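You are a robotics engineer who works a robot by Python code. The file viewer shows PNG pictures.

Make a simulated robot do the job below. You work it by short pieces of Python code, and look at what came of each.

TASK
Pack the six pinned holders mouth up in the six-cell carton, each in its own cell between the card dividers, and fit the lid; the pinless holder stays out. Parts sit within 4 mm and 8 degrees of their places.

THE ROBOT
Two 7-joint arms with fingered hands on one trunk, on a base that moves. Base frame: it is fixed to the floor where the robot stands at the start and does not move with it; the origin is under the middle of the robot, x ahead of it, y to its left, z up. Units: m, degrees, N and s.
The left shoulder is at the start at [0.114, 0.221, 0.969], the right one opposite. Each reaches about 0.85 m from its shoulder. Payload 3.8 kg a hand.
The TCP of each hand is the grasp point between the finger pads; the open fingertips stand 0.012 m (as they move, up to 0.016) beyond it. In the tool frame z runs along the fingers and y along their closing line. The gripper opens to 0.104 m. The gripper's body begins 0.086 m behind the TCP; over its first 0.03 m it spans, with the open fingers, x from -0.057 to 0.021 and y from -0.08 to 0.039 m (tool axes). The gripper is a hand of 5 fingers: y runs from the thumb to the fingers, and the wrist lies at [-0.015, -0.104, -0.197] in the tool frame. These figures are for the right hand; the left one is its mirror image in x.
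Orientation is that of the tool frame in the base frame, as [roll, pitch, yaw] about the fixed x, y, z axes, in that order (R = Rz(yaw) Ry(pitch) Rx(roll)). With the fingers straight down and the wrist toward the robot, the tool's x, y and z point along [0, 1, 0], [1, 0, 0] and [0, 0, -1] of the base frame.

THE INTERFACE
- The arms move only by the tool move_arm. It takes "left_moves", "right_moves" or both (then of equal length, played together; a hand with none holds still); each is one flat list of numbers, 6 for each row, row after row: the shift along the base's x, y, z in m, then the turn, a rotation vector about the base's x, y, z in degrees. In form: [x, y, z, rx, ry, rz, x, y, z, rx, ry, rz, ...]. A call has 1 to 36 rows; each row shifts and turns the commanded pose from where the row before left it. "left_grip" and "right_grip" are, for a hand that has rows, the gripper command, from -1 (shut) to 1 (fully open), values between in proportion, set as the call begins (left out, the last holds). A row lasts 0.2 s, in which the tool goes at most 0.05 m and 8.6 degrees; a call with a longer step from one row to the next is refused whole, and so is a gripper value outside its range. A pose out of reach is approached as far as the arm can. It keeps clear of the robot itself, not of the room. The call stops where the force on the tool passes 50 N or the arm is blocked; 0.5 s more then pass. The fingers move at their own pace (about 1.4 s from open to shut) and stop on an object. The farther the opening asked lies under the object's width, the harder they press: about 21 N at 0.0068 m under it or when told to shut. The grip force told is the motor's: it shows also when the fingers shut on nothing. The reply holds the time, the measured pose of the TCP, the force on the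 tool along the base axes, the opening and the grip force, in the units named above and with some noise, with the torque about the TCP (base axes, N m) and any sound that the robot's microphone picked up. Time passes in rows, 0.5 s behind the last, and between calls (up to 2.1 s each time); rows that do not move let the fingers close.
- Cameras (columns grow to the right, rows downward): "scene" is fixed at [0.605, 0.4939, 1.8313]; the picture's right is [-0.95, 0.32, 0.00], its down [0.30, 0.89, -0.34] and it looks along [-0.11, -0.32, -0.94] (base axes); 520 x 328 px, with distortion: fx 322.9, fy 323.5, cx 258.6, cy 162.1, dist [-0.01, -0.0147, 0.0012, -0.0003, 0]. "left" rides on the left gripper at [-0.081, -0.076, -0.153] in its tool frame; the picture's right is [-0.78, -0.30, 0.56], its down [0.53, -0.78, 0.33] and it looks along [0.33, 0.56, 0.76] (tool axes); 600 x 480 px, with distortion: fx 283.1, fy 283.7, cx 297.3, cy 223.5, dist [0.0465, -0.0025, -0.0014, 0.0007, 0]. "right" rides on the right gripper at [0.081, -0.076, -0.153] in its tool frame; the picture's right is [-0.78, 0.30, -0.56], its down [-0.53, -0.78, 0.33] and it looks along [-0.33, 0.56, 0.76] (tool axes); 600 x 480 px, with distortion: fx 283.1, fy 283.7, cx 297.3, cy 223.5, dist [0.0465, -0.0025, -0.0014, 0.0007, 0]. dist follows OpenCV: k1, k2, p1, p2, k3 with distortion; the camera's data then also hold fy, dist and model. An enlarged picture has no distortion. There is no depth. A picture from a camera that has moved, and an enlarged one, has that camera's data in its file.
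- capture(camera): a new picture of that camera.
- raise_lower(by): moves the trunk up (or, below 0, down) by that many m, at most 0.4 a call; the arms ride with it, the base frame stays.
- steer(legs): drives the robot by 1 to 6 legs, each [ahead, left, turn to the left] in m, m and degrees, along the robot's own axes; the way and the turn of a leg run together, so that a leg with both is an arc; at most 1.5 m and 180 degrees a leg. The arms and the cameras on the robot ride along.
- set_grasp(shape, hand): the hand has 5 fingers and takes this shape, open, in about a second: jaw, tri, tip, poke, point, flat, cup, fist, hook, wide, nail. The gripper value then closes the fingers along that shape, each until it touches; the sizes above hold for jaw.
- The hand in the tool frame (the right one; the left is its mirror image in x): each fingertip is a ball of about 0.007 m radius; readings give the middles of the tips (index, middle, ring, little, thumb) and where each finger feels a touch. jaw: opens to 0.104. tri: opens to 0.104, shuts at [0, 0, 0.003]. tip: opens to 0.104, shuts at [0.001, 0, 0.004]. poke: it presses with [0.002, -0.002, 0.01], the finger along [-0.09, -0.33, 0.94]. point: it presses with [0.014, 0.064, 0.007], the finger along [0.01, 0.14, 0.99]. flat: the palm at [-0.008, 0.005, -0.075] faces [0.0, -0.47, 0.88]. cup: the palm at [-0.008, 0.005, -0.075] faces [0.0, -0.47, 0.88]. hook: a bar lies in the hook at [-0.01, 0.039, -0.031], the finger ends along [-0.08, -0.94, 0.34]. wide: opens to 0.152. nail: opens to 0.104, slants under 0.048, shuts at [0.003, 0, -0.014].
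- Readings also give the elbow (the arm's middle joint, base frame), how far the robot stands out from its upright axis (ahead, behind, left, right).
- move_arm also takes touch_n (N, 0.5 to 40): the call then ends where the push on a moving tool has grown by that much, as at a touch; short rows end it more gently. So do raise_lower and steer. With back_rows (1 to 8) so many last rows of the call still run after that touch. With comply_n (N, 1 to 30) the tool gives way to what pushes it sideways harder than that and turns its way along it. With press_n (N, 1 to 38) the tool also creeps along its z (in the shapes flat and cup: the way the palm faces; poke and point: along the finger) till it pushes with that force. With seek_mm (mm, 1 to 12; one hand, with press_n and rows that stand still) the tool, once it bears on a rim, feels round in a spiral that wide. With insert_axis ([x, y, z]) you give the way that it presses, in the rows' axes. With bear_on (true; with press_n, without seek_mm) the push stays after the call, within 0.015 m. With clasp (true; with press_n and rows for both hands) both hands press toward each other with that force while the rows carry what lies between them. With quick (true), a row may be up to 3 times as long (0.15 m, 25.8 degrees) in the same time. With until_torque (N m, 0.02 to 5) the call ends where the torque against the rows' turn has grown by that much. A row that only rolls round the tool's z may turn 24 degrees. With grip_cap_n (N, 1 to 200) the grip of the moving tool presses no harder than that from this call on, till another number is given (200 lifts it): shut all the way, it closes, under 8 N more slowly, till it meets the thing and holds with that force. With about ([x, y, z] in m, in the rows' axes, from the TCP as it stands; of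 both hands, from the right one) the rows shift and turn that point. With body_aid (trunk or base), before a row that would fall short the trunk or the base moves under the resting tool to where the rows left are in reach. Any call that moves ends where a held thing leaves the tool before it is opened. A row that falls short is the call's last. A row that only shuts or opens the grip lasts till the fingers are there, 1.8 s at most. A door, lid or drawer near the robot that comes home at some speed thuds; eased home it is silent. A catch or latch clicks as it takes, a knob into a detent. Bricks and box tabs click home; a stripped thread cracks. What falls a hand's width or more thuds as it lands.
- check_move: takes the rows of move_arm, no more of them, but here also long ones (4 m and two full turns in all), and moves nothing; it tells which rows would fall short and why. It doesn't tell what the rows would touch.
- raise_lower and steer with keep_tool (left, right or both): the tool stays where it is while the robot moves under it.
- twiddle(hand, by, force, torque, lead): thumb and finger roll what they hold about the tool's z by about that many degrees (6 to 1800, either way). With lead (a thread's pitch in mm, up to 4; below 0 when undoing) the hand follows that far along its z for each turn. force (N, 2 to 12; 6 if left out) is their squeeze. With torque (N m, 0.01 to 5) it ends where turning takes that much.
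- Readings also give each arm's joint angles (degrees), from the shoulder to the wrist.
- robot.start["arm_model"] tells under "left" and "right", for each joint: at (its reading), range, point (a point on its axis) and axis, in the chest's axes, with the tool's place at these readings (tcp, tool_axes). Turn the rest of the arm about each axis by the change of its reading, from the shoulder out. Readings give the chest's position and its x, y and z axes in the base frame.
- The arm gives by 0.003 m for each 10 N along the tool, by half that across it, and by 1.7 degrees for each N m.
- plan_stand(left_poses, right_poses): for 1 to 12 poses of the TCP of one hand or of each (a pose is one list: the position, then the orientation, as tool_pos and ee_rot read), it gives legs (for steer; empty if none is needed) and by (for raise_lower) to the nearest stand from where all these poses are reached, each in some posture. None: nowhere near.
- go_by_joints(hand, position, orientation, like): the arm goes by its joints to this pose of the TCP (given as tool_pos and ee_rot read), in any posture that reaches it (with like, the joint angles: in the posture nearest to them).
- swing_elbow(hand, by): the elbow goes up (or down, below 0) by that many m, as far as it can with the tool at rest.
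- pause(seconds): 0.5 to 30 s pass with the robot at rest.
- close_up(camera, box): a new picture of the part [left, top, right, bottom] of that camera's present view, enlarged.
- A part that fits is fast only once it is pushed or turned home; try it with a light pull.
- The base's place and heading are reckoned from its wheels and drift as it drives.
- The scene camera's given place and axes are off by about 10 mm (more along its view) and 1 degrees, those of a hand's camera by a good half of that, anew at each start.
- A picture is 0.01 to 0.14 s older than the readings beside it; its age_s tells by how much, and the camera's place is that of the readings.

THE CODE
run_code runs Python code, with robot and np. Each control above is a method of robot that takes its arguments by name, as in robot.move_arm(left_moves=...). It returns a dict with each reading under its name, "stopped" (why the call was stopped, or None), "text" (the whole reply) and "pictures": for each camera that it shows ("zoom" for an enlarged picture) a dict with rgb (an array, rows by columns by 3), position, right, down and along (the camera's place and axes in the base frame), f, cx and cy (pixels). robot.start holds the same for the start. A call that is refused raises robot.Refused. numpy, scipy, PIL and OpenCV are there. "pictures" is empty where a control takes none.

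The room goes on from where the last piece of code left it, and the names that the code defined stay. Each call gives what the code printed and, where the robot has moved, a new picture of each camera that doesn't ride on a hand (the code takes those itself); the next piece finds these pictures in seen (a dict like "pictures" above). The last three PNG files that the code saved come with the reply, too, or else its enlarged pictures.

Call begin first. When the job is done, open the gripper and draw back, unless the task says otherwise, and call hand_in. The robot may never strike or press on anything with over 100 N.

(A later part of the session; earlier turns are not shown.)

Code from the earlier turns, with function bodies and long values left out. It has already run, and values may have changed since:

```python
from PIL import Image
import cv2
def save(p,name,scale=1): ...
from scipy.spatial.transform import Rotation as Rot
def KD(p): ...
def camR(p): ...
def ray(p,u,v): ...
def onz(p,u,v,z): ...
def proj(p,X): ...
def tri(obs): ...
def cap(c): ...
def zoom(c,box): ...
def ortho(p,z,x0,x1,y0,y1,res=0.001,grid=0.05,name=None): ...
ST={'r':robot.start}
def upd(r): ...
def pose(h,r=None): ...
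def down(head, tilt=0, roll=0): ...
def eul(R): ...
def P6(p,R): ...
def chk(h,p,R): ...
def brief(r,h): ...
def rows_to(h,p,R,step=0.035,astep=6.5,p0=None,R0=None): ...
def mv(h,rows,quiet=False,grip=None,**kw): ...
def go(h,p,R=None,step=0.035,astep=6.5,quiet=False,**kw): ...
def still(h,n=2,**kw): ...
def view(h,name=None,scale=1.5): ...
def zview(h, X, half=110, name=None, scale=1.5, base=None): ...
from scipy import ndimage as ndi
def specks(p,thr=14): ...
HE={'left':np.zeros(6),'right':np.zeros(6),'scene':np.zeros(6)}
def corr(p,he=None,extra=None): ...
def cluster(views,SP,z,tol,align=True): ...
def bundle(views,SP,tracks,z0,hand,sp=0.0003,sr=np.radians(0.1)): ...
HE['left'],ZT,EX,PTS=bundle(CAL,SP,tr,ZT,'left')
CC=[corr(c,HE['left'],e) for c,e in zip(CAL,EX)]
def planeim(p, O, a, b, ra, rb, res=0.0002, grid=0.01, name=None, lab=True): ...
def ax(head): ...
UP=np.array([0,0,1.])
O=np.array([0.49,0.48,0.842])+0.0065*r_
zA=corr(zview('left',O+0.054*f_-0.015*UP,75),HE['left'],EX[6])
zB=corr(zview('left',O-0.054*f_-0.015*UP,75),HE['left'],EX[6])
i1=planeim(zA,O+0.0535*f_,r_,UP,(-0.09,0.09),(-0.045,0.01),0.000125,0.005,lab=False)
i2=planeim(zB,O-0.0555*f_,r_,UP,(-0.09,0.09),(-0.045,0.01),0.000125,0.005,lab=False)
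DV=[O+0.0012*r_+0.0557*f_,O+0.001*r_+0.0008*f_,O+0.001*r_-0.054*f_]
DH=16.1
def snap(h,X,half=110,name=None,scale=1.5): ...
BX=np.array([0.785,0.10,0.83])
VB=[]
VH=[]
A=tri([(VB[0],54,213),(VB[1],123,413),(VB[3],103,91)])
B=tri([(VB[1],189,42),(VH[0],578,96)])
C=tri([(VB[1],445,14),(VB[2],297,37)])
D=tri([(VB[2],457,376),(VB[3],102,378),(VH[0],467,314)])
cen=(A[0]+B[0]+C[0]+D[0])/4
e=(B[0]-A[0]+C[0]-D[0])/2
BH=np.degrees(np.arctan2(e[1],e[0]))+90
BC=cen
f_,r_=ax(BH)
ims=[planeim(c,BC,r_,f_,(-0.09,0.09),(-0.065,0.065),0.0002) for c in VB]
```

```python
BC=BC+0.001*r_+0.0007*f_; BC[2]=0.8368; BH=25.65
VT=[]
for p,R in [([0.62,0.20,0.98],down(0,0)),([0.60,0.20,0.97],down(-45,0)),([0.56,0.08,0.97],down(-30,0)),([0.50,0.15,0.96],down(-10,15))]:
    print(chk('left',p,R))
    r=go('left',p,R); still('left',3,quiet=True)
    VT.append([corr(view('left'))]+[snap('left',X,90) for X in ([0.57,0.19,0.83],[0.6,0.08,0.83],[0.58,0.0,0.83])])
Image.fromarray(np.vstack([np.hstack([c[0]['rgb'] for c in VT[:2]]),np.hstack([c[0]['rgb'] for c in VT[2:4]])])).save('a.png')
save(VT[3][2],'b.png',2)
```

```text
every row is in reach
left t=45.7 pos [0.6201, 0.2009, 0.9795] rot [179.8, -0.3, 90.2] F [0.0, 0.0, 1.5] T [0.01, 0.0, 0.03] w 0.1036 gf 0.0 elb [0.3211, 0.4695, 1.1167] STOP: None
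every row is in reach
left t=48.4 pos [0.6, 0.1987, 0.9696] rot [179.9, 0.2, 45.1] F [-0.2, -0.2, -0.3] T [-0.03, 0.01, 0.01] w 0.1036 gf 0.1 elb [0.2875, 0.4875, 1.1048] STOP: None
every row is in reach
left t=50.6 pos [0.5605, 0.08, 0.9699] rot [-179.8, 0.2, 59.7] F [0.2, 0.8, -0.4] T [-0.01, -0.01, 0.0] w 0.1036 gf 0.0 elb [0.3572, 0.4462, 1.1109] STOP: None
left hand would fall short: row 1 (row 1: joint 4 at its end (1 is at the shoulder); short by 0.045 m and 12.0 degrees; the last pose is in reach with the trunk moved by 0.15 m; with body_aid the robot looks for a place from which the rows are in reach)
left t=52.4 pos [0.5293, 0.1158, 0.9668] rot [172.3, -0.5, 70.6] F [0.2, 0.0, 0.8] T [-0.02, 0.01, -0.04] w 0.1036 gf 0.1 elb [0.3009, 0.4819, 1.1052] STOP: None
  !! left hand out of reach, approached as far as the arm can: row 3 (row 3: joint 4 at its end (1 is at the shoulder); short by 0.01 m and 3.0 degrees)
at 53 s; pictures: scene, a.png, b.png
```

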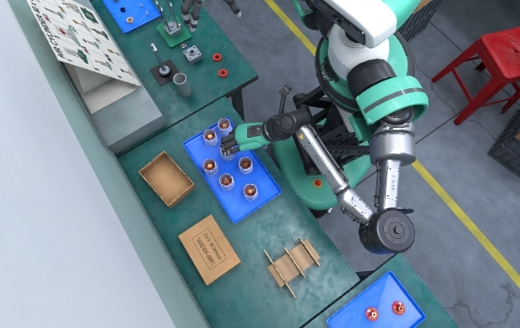

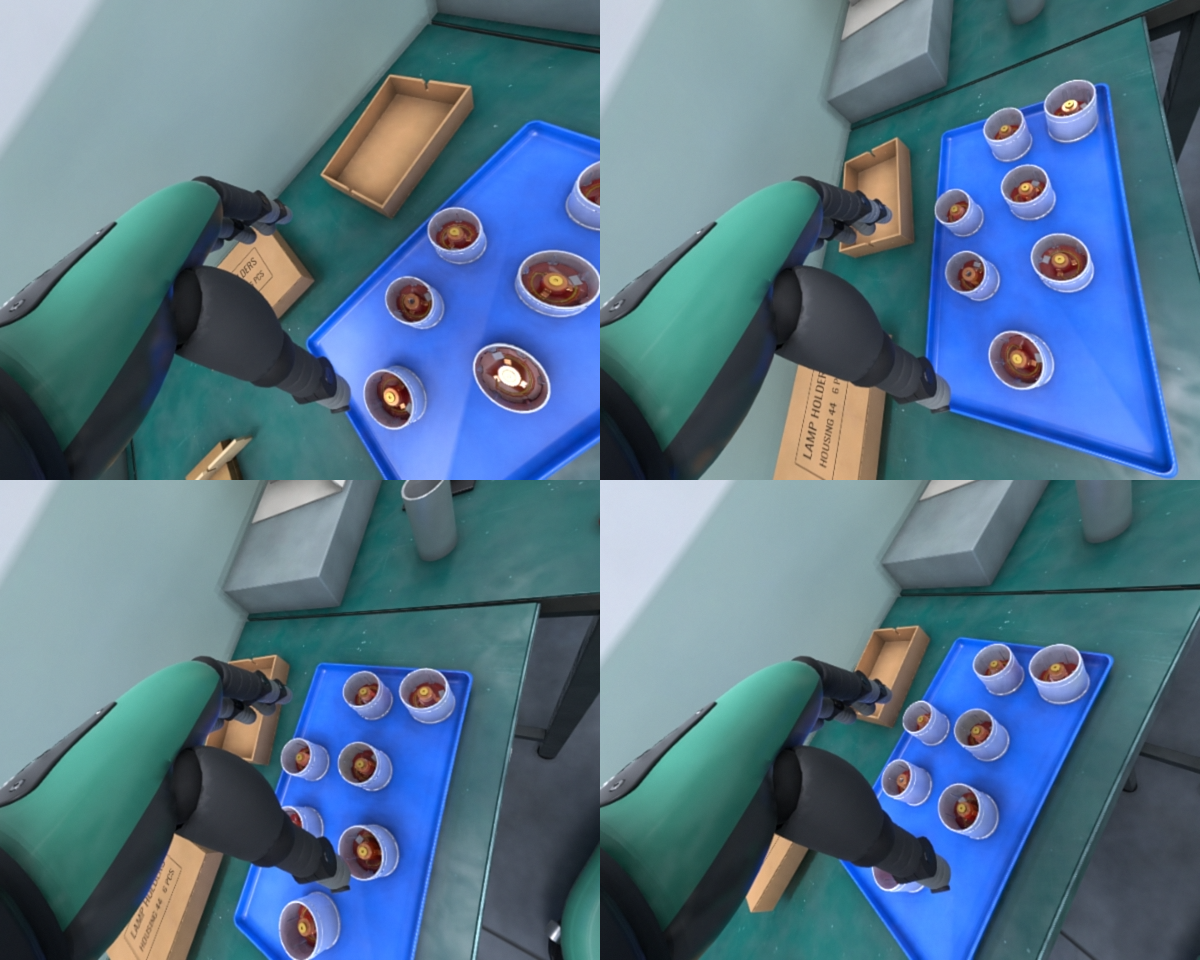

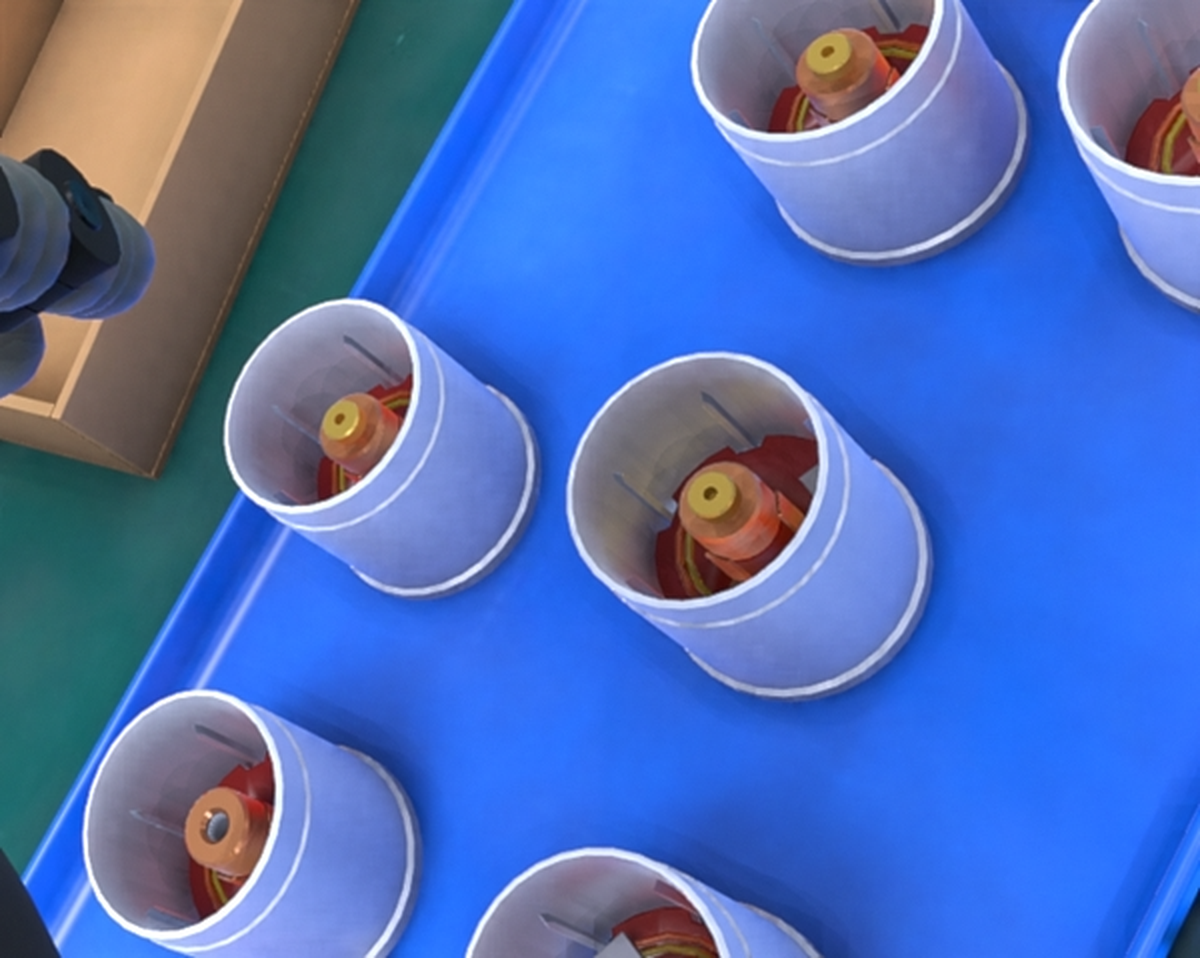

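```python
from scipy.optimize import minimize
def samp(img,uv):
    return ndi.map_coordinates(img,[uv[:,1],uv[:,0]],order=1,mode='constant',cval=np.nan)
def ridge(p,s):
    g=p['rgb'][...,0].astype('f4')
    return cv2.GaussianBlur(g,(0,0),s)-cv2.GaussianBlur(g,(0,0),s*2.5)
TH=np.linspace(0,2*np.pi,120,endpoint=False)
def circ(x,y,z,r): return np.c_[x+r*np.cos(TH),y+r*np.sin(TH),np.full(len(TH),z)]
def fitrim(views,x0,free=(0,1,2,3),scales=(4,2,1.2)):
    x=np.array(x0,float); free=list(free)
    for s in scales:
        ims=[ridge(v,s) for v in views]
        def f(d):
            y=x.copy(); y[free]+=d*1e-3
            return -sum(np.nansum(np.clip(samp(im,proj(v,circ(*y))),-20,40)) for v,im in zip(views,ims))/len(TH)
        o=minimize(f,np.zeros(len(free)),method='Nelder-Mead',options=dict(initial_simplex=np.vstack([np.zeros(len(free)),np.eye(len(free))*s*0.5]),xatol=0.02,fatol=0.01))
        x[free]+=o.x*1e-3
    return x,o.fun
pins=[[(VT[0][0],390,396),(VT[1][0],417,358)],[(VT[0][0],509,376),(VT[1][0],459,259),(VT[2][0],361,372)],[(VT[0][0],411,301),(VT[1][0],364,273)],[(VT[0][0],454,231),(VT[1][0],356,209),(VT[2][0],302,277)],[(VT[0][0],556,281),(VT[1][0],425,186),(VT[2][0],361,283)],[(VT[1][0],406,128),(VT[2][0],366,210)],[(VT[1][0],470,106),(VT[2][0],426,212)]]
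HP=[]
for o in pins:
    X,e=tri(o); HP.append(X)
allv=[v for vs in VT for v in vs[1:]]
for X in HP:
    best=min([fitrim(allv,[X[0],X[1],z,0.0215],scales=(4,1.5)) for z in (0.84,0.848)],key=lambda a:a[1])
    print(X,best)
```

```text
[0.5527 0.2223 0.8441] (array([0.5514, 0.2223, 0.8516, 0.0204]), np.float64(-62.9750862121582))
[0.5399 0.1321 0.846 ] (array([0.5406, 0.1328, 0.8445, 0.0211]), np.float64(-94.07793426513672))
[0.6142 0.1664 0.8503] (array([0.6145, 0.1663, 0.8485, 0.0206]), np.float64(-159.46389770507812))
[0.6545 0.0986 0.836 ] (array([0.6525, 0.0997, 0.8485, 0.0207]), np.float64(-143.7347869873047))
[0.5842 0.0659 0.8425] (array([0.5839, 0.0662, 0.8481, 0.0208]), np.float64(-167.6593475341797))
[ 0.6263 -0.0071  0.8364] (array([ 0.6248, -0.0039,  0.8479,  0.0207]), np.float64(-105.1727523803711))
[ 0.5682 -0.03    0.8346] (array([ 0.5682, -0.0295,  0.845 ,  0.0209]), np.float64(-81.00038146972656))
at 53 s; pictures: none, as the robot has not moved
```

```python
HR=[fitrim(allv,[X[0],X[1],0.8482,0.0207],free=(0,1))[0] for X in HP]
print(np.array(HR))
def draw(p,curves,name=None,scale=2,col=(255,0,0),pts=False):
    im=cv2.resize(p['rgb'],None,fx=scale,fy=scale,interpolation=cv2.INTER_CUBIC)
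    for c in curves:
        uv=(proj(p,c)+0.5)*scale-0.5
        if np.abs(uv).max()>1e5: continue
        if pts:
            for q in uv[::3]: cv2.circle(im,(int(q[0]*16),int(q[1]*16)),20,col,-1,cv2.LINE_AA,4)
        else: cv2.polylines(im,[(uv*16).astype('i4')],False,col,1,cv2.LINE_AA,4)
    if name: Image.fromarray(im).save(name)
    return im
draw(VT[3][2],[circ(*h) for h in HR]+[circ(h[0],h[1],0.806,0.022) for h in HR]+[circ(h[0],h[1],0.804,0.022) for h in HR],'a.png',pts=True);
ims=[planeim(v,[0.58,0.1,0.8482],[0,-1,0],[1,0,0],(-0.16,0.17),(-0.08,0.11),0.0004) for v in (VT[1][0],VT[2][0],VT[0][0],VT[3][0])]
Image.fromarray(np.vstack([np.hstack(ims[:2]),np.hstack(ims[2:4])])).save('b.png')
```

```text
[[ 0.5514  0.2237  0.8482  0.0207]
 [ 0.5388  0.1318  0.8482  0.0207]
 [ 0.6148  0.1664  0.8482  0.0207]
 [ 0.6527  0.0997  0.8482  0.0207]
 [ 0.5838  0.0661  0.8482  0.0207]
 [ 0.6245 -0.0039  0.8482  0.0207]
 [ 0.5679 -0.0282  0.8482  0.0207]]
at 53 s; pictures: a.png, b.png
```

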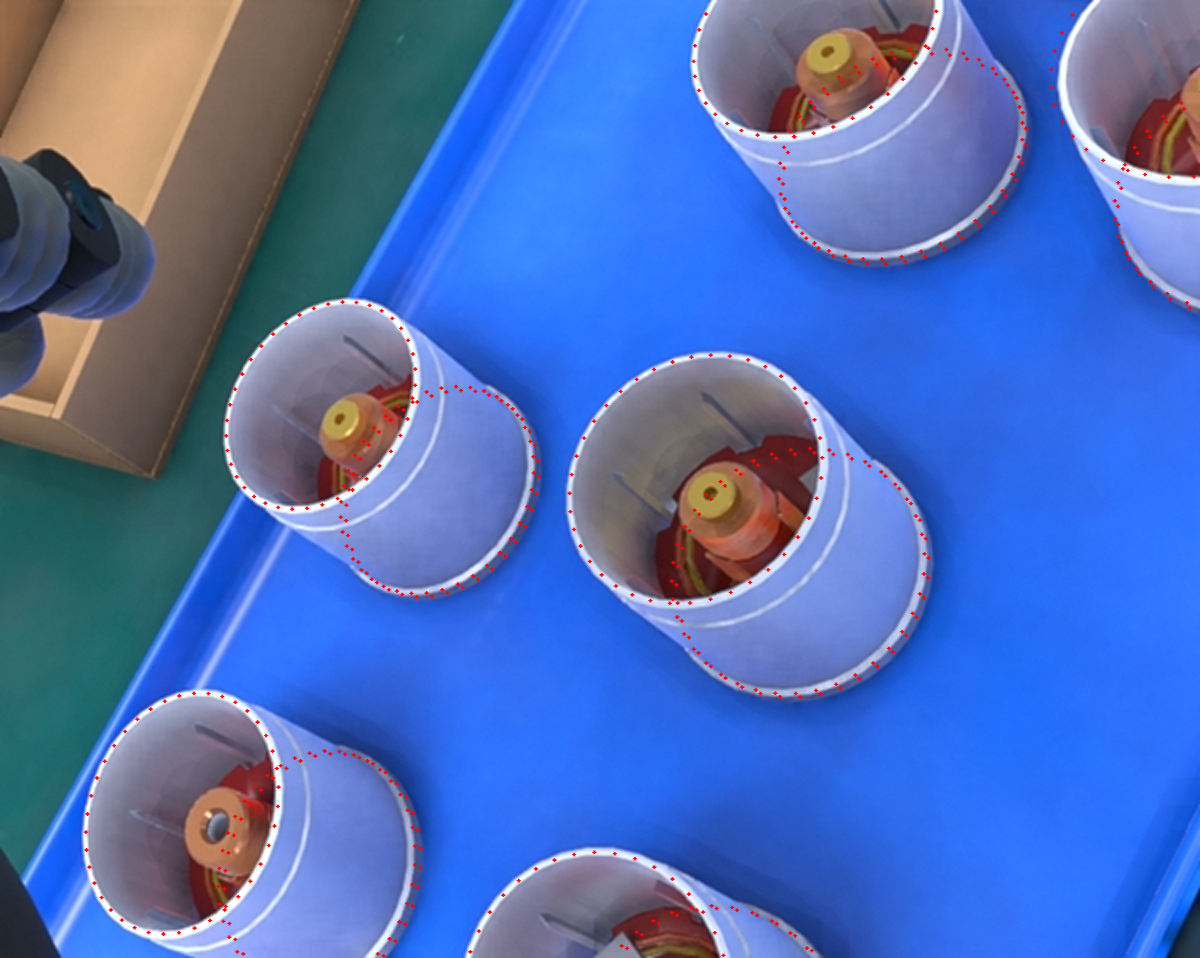

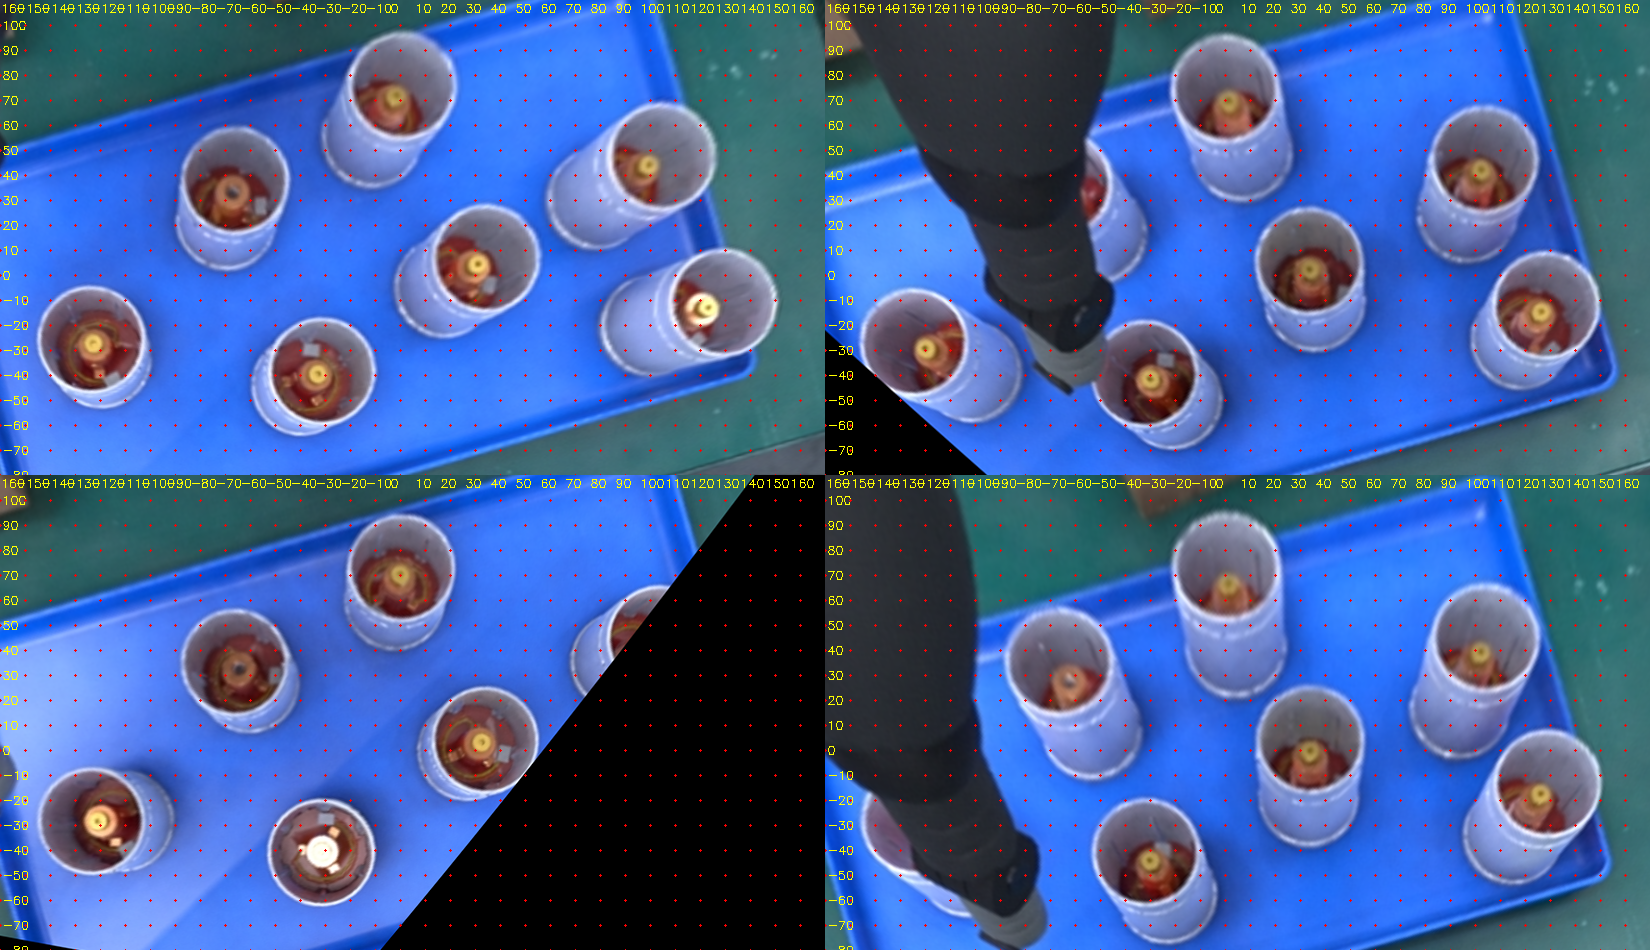

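```python
go('left',[0.62,0.28,0.98],down(0))
r=upd(robot.raise_lower(by=0.06)); print(r['chest position'],r['left_tool_pos'])
def tips(r,h='left'): print('   w',r[h+'_grip_width'],'gf',r[h+'_gripper_force'],r[h+'_fingertips'],[l for l in r['text'].split('\n') if 'touch' in l.lower() or 'feel' in l.lower()])
ims=[]
for sh in ['tri','tip']:
    r=upd(robot.set_grasp(shape=sh,hand='left')); print(sh); tips(r)
    for g in [0.0,-0.5,-1]:
        r=still('left',1,grip=g,quiet=True); tips(r)
        if g!=-0.5: ims.append(cap('left')['rgb'])
Image.fromarray(np.vstack([np.hstack(ims[:2]),np.hstack(ims[2:4])])).save('a.png')
for p,R in [(DV[2],down(16)),(DV[2]+0.06*UP,down(16)),(BC,down(-64)),(BC+0.07*UP+[0.03,-0.02,0],down(-64)),(BC+0.07*UP+[0.04,-0.04,0],down(-19)),([0.54,0.13,0.9],down(-19)),([0.568,-0.03,0.9],down(-19))]:
    print(p,chk('left',p,R))
```

```text
left t=54.9 pos [0.6197, 0.2811, 0.9809] rot [-179.9, -0.1, 89.6] F [0.9, 0.4, 0.1] T [0.0, -0.03, -0.01] w 0.1036 gf 0.1 elb [0.2621, 0.4975, 1.1133] STOP: None
[0.1081, -0.0008, 1.179] [0.6203, 0.2808, 1.0393]
tri
   w 0.1021 gf 0.0 [[-0.0074, 0.0578, 0.0036], [0.0085, 0.0592, 0.0038], [0.0253, -0.007, -0.0536], [0.0355, -0.009, -0.0555], [0.0007, -0.0588, 0.0016]] []
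   w 0.0514 gf 0.0 [[-0.0095, 0.0331, 0.0037], [0.0096, 0.0333, 0.0043], [0.0256, -0.0076, -0.055], [0.0359, -0.0084, -0.0623], [-0.0002, -0.0338, 0.0032]] []
   w 0.0239 gf 0.0 [[-0.0086, 0.0202, 0.0036], [0.009, 0.0206, 0.0044], [0.0246, -0.0072, -0.0563], [0.0359, -0.0084, -0.0623], [0.0008, -0.0198, 0.003]] []
   w 0.0 gf 21.1 [[-0.0088, 0.004, 0.0033], [0.0092, 0.0038, 0.003], [0.0247, -0.0061, -0.0568], [0.037, -0.0079, -0.0631], [0.0, -0.0036, 0.0018]] []
tip
   w 0.0943 gf 0.0 [[-0.0012, 0.0555, 0.004], [0.0087, -0.0023, -0.0466], [0.0258, -0.0074, -0.0558], [0.036, -0.0073, -0.0638], [-0.0001, -0.0543, 0.0035]] []
   w 0.0512 gf 0.0 [[-0.0001, 0.0335, 0.0038], [0.0087, -0.0049, -0.0468], [0.0252, -0.007, -0.0554], [0.0358, -0.008, -0.0618], [-0.0006, -0.0338, 0.0026]] []
   w 0.0236 gf 0.1 [[0.0001, 0.0199, 0.0042], [0.0087, -0.0049, -0.0468], [0.0252, -0.007, -0.0554], [0.0356, -0.0077, -0.0615], [0.0008, -0.0213, 0.0028]] []
   w 0.0 gf 20.6 [[-0.0024, 0.0036, 0.0035], [0.0092, -0.0038, -0.0478], [0.0249, -0.007, -0.0566], [0.0368, -0.0077, -0.0623], [-0.0005, -0.0066, 0.0037]] []
[0.4402 0.4578 0.842 ] every row is in reach
[0.4402 0.4578 0.902 ] every row is in reach
[0.801  0.0939 0.8368] left hand would fall short: row 1 (row 1: the arm is stretched; short by 0.015 m and 3.0 degrees; the last pose is in reach with the trunk moved by -0.15 m; with body_aid the robot looks for a place from which the rows are in reach)
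[0.831  0.0739 0.9068] left hand would fall short: row 1 (row 1: the arm is stretched; short by 0.032 m and 6.0 degrees; the last pose is in reach with the trunk moved by -0.1 m; with body_aid the robot looks for a place from which the rows are in reach)
[0.841  0.0539 0.9068] every row is in reach
[0.54, 0.13, 0.9] every row is in reach
[0.568, -0.03, 0.9] every row is in reach
at 68 s; pictures: scene, a.png
```

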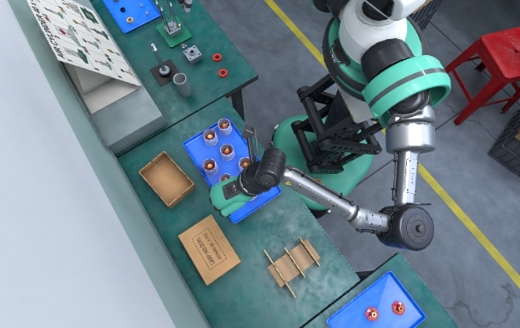

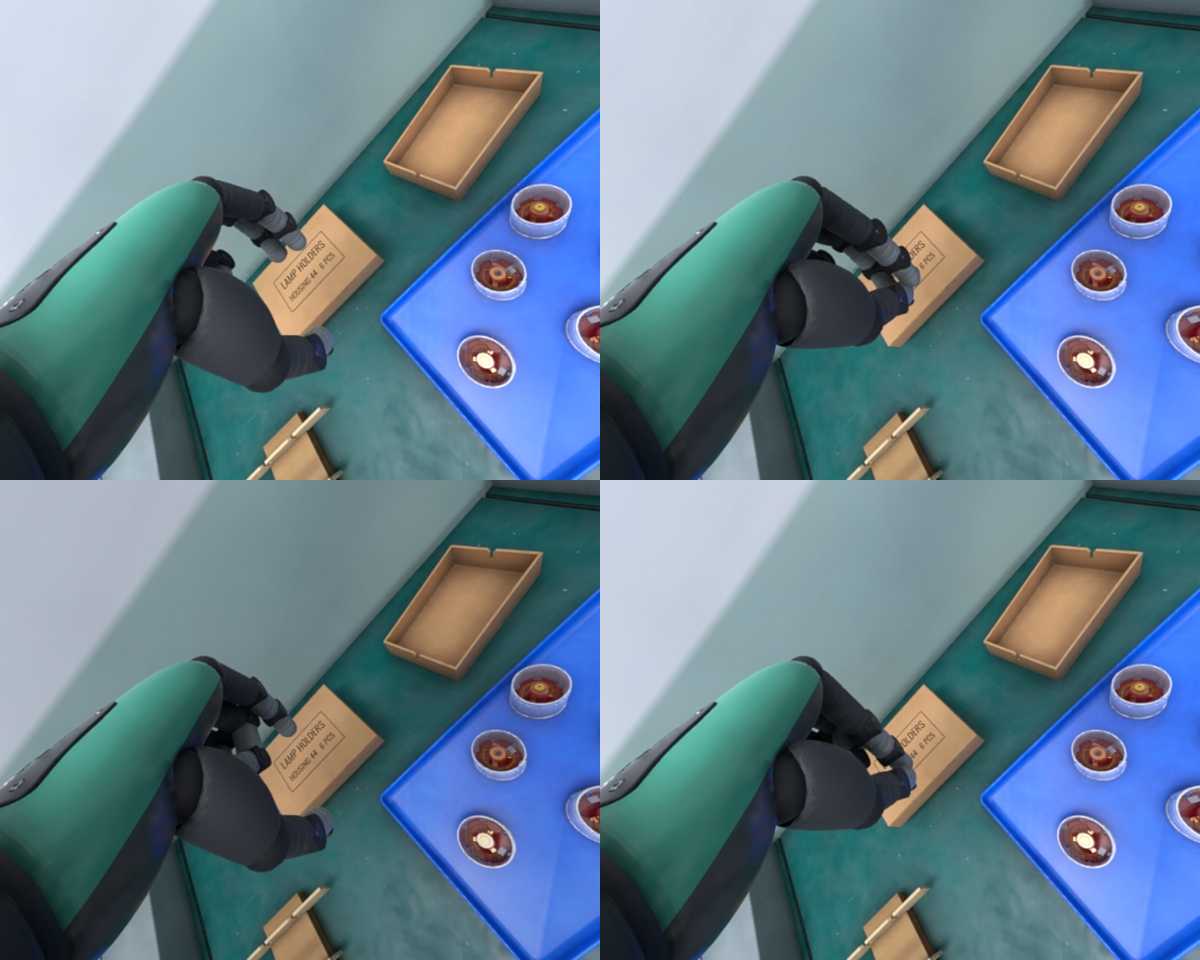

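```python
r=upd(robot.set_grasp(shape='tri',hand='left'))
still('left',1,grip=-0.5,quiet=True)
def fine(h,p,R,n=2,tol=0.0003,quiet=False):
    for i in range(n):
        p0,R0=pose(h)
        if np.linalg.norm(p0-p)<tol and (R*R0.inv()).magnitude()<np.radians(0.2): break
        mv(h,rows_to(h,p,R)+[[0]*6],quiet=True)
    if not quiet: brief(ST['r'],h)
def tipsW(h='left'):
    p,R=pose(h); return p+R.apply(np.array(ST['r'][h+'_fingertips']))
def ball(p,X,rad=0.007):
    w=X-p['position']; w/=np.linalg.norm(w); a=np.cross(w,[0.3,0.2,1]); a/=np.linalg.norm(a); b=np.cross(w,a)
    t=np.linspace(0,2*np.pi,60); return X+rad*(np.outer(np.cos(t),a)+np.outer(np.sin(t),b))
go('left',[0.58,0.46,0.98],down(DH),quiet=True)
go('left',DV[0]+0.035*UP,down(DH),quiet=True); fine('left',DV[0]+0.035*UP,down(DH))
v=snap('left',DV[0]+0.01*UP,130)
LONG=np.array([[-79.3,0],[-31.2,0],[-28.2,-3],[-28.2,-16.5],[-24,-16.5],[-24,-3],[-21,0],[21,0],[24,-3],[24,-16.5],[28.2,-16.5],[28.2,-3],[31.2,0],[79.3,0],[79.3,-14.7],[76,-14.7],[76,-29.5],[74,-32.5],[-74,-32.5],[-76,-29.5],[-76,-14.7],[-79.3,-14.7],[-79.3,0]])*1e-3
CROSS=np.array([[-50,0],[50,0],[50,-29.5],[48,-32.5],[5,-32.5],[2.1,-29.5],[2.1,-15],[-2.1,-15],[-2.1,-29.5],[-5,-32.5],[-48,-32.5],[-50,-29.5],[-50,0]])*1e-3
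# object frame: x = right, y = forward (normal), z = up ; origin top centre
def frame(head): return Rot.from_euler('z',head-90,degrees=True)
def card(prof,p,R,side=-1): return p+R.apply(np.c_[prof[:,0],np.full(len(prof),side*0.0015),prof[:,1]])
T=tipsW()
draw(v,[card(LONG,DV[0],frame(DH))]+[ball(v,T[i]) for i in (0,1,4)],'a.png');
```

```text
left t=76.0 pos [0.5448, 0.4887, 0.8775] rot [179.8, -0.4, 105.8] F [-0.9, -0.3, 0.4] T [-0.02, 0.01, 0.03] w 0.0272 gf 0.0 elb [0.1445, 0.5122, 1.2119] STOP: None
at 76 s; pictures: scene, a.png
```

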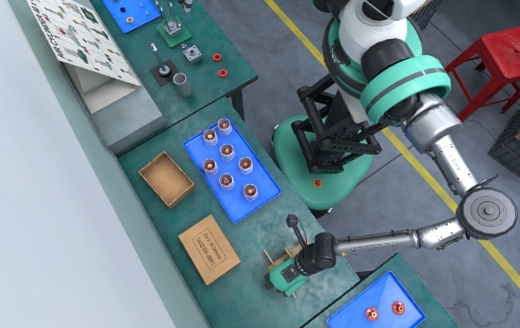

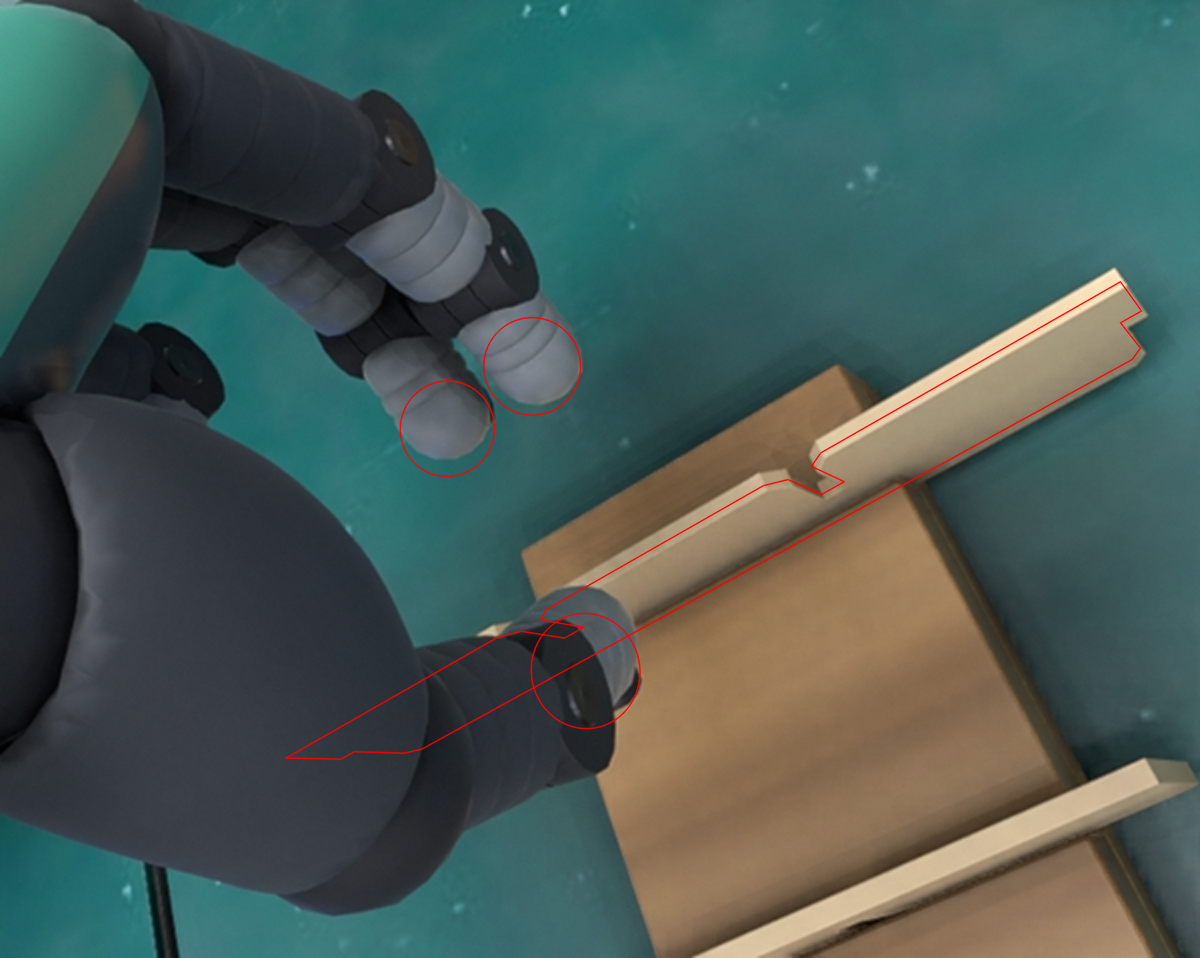

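```python
tg=DV[0]-0.0065*UP
r=go('left',tg,down(DH),step=0.01,touch_n=4)
fine('left',tg,down(DH),n=2)
print(tipsW())
r=still('left',1,grip=-0.8,grip_cap_n=15); tips(r)
r=still('left',3,grip=-1,grip_cap_n=15); tips(r)
print(r['text'])
v=snap('left',DV[0],130); T=tipsW()
draw(v,[card(LONG,DV[0],frame(DH))]+[ball(v,T[i]) for i in (0,1,4)],'a.png');
```

```text
left t=78.2 pos [0.5457, 0.4896, 0.8356] rot [179.8, 0.2, 106.2] F [0.9, 0.0, 0.1] T [0.02, -0.02, -0.03] w 0.0272 gf 0.0 elb [0.1563, 0.5123, 1.1895] STOP: None
left t=79.1 pos [0.5458, 0.4876, 0.8358] rot [-179.7, 0.0, 106.1] F [0.0, 0.4, 0.3] T [-0.02, 0.02, 0.0] w 0.0272 gf 0.1 elb [0.1566, 0.5164, 1.1894] STOP: None
[[0.5672 0.4858 0.8318]
 [0.5617 0.5017 0.8313]
 [0.5324 0.5099 0.8905]
 [0.5279 0.5198 0.8982]
 [0.5248 0.4817 0.8321]]
left t=80.4 pos [0.5457, 0.4879, 0.8358] rot [-179.7, 0.0, 106.2] F [0.4, -0.3, 0.1] T [0.03, -0.01, 0.01] w 0.0117 gf 0.0 elb [0.1566, 0.5164, 1.1894] STOP: None
   w 0.0117 gf 0.0 [[-0.007, 0.0094, 0.0031], [0.009, 0.0082, 0.0031], [0.025, -0.0071, -0.0572], [0.0356, -0.009, -0.0627], [0.0, -0.0101, 0.0012]] []
left t=81.7 pos [0.5458, 0.4877, 0.8358] rot [-179.7, 0.0, 106.1] F [-0.4, -0.7, -0.3] T [0.0, -0.01, -0.04] w 0.0021 gf 15.0 elb [0.1566, 0.5164, 1.1894] STOP: None
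   w 0.0021 gf 15.0 [[-0.0089, 0.006, 0.0033], [0.0102, 0.0058, 0.0026], [0.0255, -0.0066, -0.0614], [0.0363, -0.0074, -0.0658], [0.0009, -0.0064, 0.0018]] ['left_touch: [[-0.0074, 0.0017, 0.0033], [0.0092, 0.0005, 0.0027], -, -, [-0.0007, -0.0019, 0.0015]]']
clock: 81.7
left_tool_pos: [0.5458, 0.4877, 0.8358]
left_ee_rot: [-179.7, 0.0, 106.1]
left_contact_force: [-0.4, -0.7, -0.3]
left_mean force: [0.19, 0.0, 0.09]
left_torque: [0.0, -0.01, -0.04]
left_grip_width: 0.0021
left_gripper_force: 15.0
left_shape: tri
left_fingertips: [[-0.0089, 0.006, 0.0033], [0.0102, 0.0058, 0.0026], [0.0255, -0.0066, -0.0614], [0.0363, -0.0074, -0.0658], [0.0009, -0.0064, 0.0018]]
left_touch: [[-0.0074, 0.0017, 0.0033], [0.0092, 0.0005, 0.0027], -, -, [-0.0007, -0.0019, 0.0015]]
left_joint angles: [38.4, 96.4, -60.0, 107.8, 53.7, -33.6, 53.3]
left_elbow: [0.1566, 0.5164, 1.1894]
right_tool_pos: [0.5232, -0.102, 1.295]
right_ee_rot: [179.8, -0.1, 89.9]
right_contact_force: [0.4, 0.2, -0.2]
right_mean force: [-0.14, 0.29, 0.17]
right_torque: [0.0, 0.03, 0.0]
right_grip_width: 0.1035
right_gripper_force: 0.0
right_shape: jaw
right_fingertips: [[0.0065, 0.0578, 0.0029], [-0.0106, 0.0586, 0.0037], [-0.028, 0.059, -0.0004], [-0.0423, 0.0577, -0.0191], [-0.0001, -0.0593, 0.0021]]
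right_joint angles: [118.7, 35.5, -57.8, 103.8, 83.1, -115.2, 63.3]
right_elbow: [0.3727, -0.3697, 1.2879]
left joints allow a turn about the tool's z of: [10.0, -150.0]
trunk travel left (down, up): [-0.253, 0.203]
robot x, y, heading: [0.1059, 0.0011, -0.2]
stands out: [0.495, 0.356, 0.573, 0.446]
chest position: [0.1062, 0.0001, 1.1799]
chest axes: [[0.9939, -0.002, -0.1106], [0.002, 1.0, 0.0], [0.1106, -0.0002, 0.9939]]
at 82 s; pictures: scene, a.png
```

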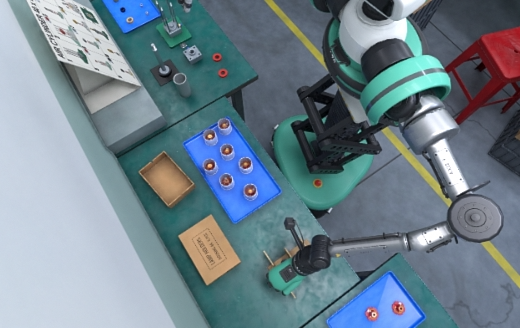

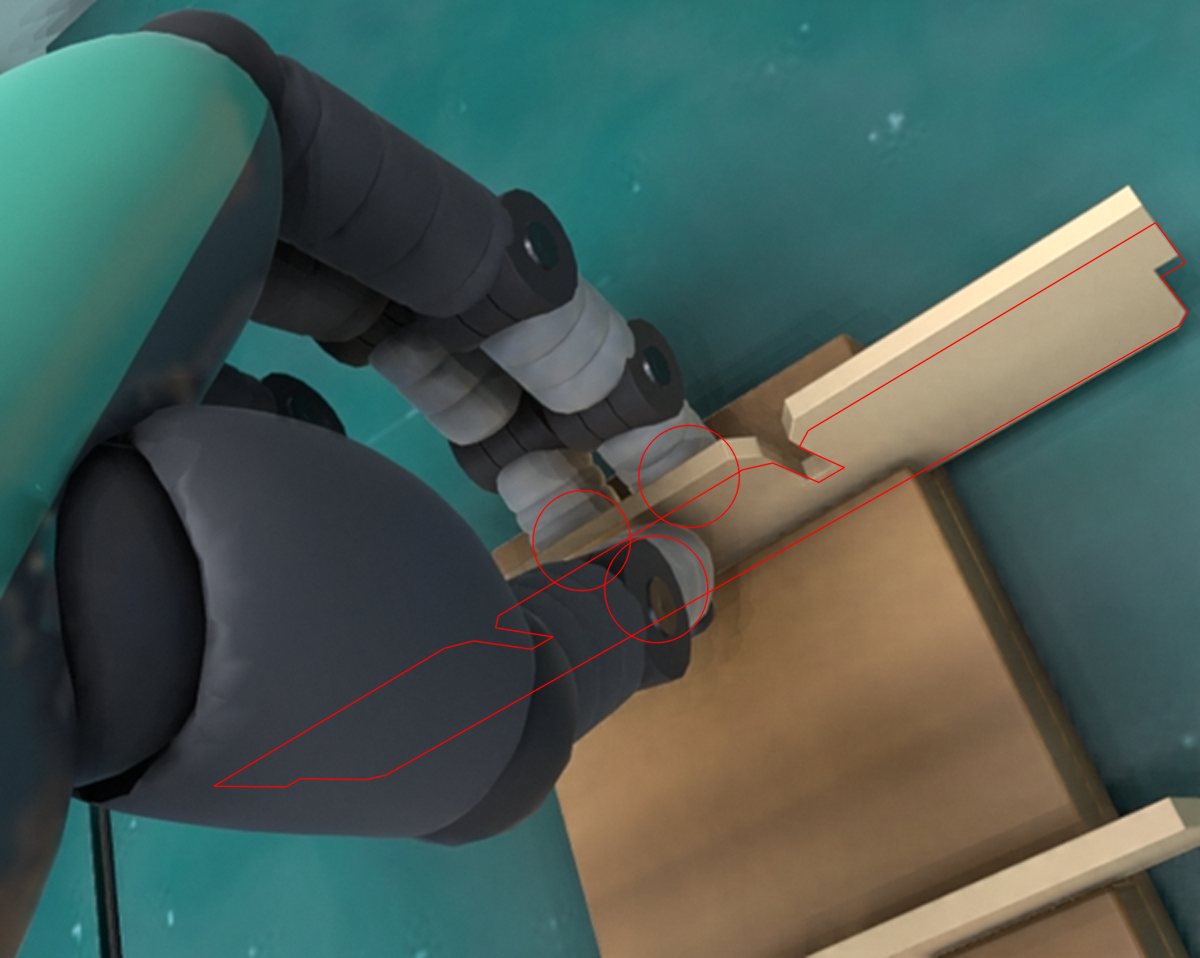

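```python
r=mv('left',[[0,0,0.002,0,0,0]]*4+[[0]*6]*2); tips(r)
v=snap('left',DV[0],130,'b.png')
r=mv('left',[[0,0,0.004,0,0,0]]*4+[[0,0,0.01,0,0,0]]*4+[[0]*6]*2); tips(r)
p,R=pose('left'); v=snap('left',p,140)
T=tipsW()
draw(v,[card(LONG,p+0.0062*UP,frame(DH))]+[ball(v,T[i]) for i in (0,1,4)],'a.png');
```

```text
left t=83.1 pos [0.5461, 0.4875, 0.8434] rot [-179.7, 0.0, 106.2] F [0.4, 0.3, 1.7] T [0.03, 0.01, -0.02] w 0.0021 gf 15.3 elb [0.1527, 0.5131, 1.1943] STOP: None
   w 0.0021 gf 15.3 [[-0.0089, 0.006, 0.0033], [0.0102, 0.0058, 0.0026], [0.0246, -0.0044, -0.0657], [0.0371, -0.0057, -0.0701], [0.0009, -0.0064, 0.0018]] ['left_touch: [[-0.0076, 0.0008, 0.0033], [0.0099, 0.0007, 0.0034], -, -, [0.0003, -0.0026, 0.0029]]']
left t=85.2 pos [0.5449, 0.4868, 0.8999] rot [-179.7, -0.1, 106.2] F [0.0, 0.5, -0.5] T [-0.01, 0.01, 0.01] w 0.0014 gf 15.0 elb [0.1394, 0.5118, 1.2196] STOP: None
   w 0.0014 gf 15.0 [[-0.0089, 0.006, 0.0033], [0.0101, 0.0055, 0.0028], [0.0246, -0.0044, -0.0657], [0.0371, -0.0057, -0.0701], [0.0007, -0.0072, 0.002]] ['left_touch: [[-0.0076, 0.0008, 0.0027], [0.0105, 0.0005, 0.0026], -, -, [0.0013, -0.0014, 0.0029]]']
at 85 s; pictures: scene, b.png, a.png
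```

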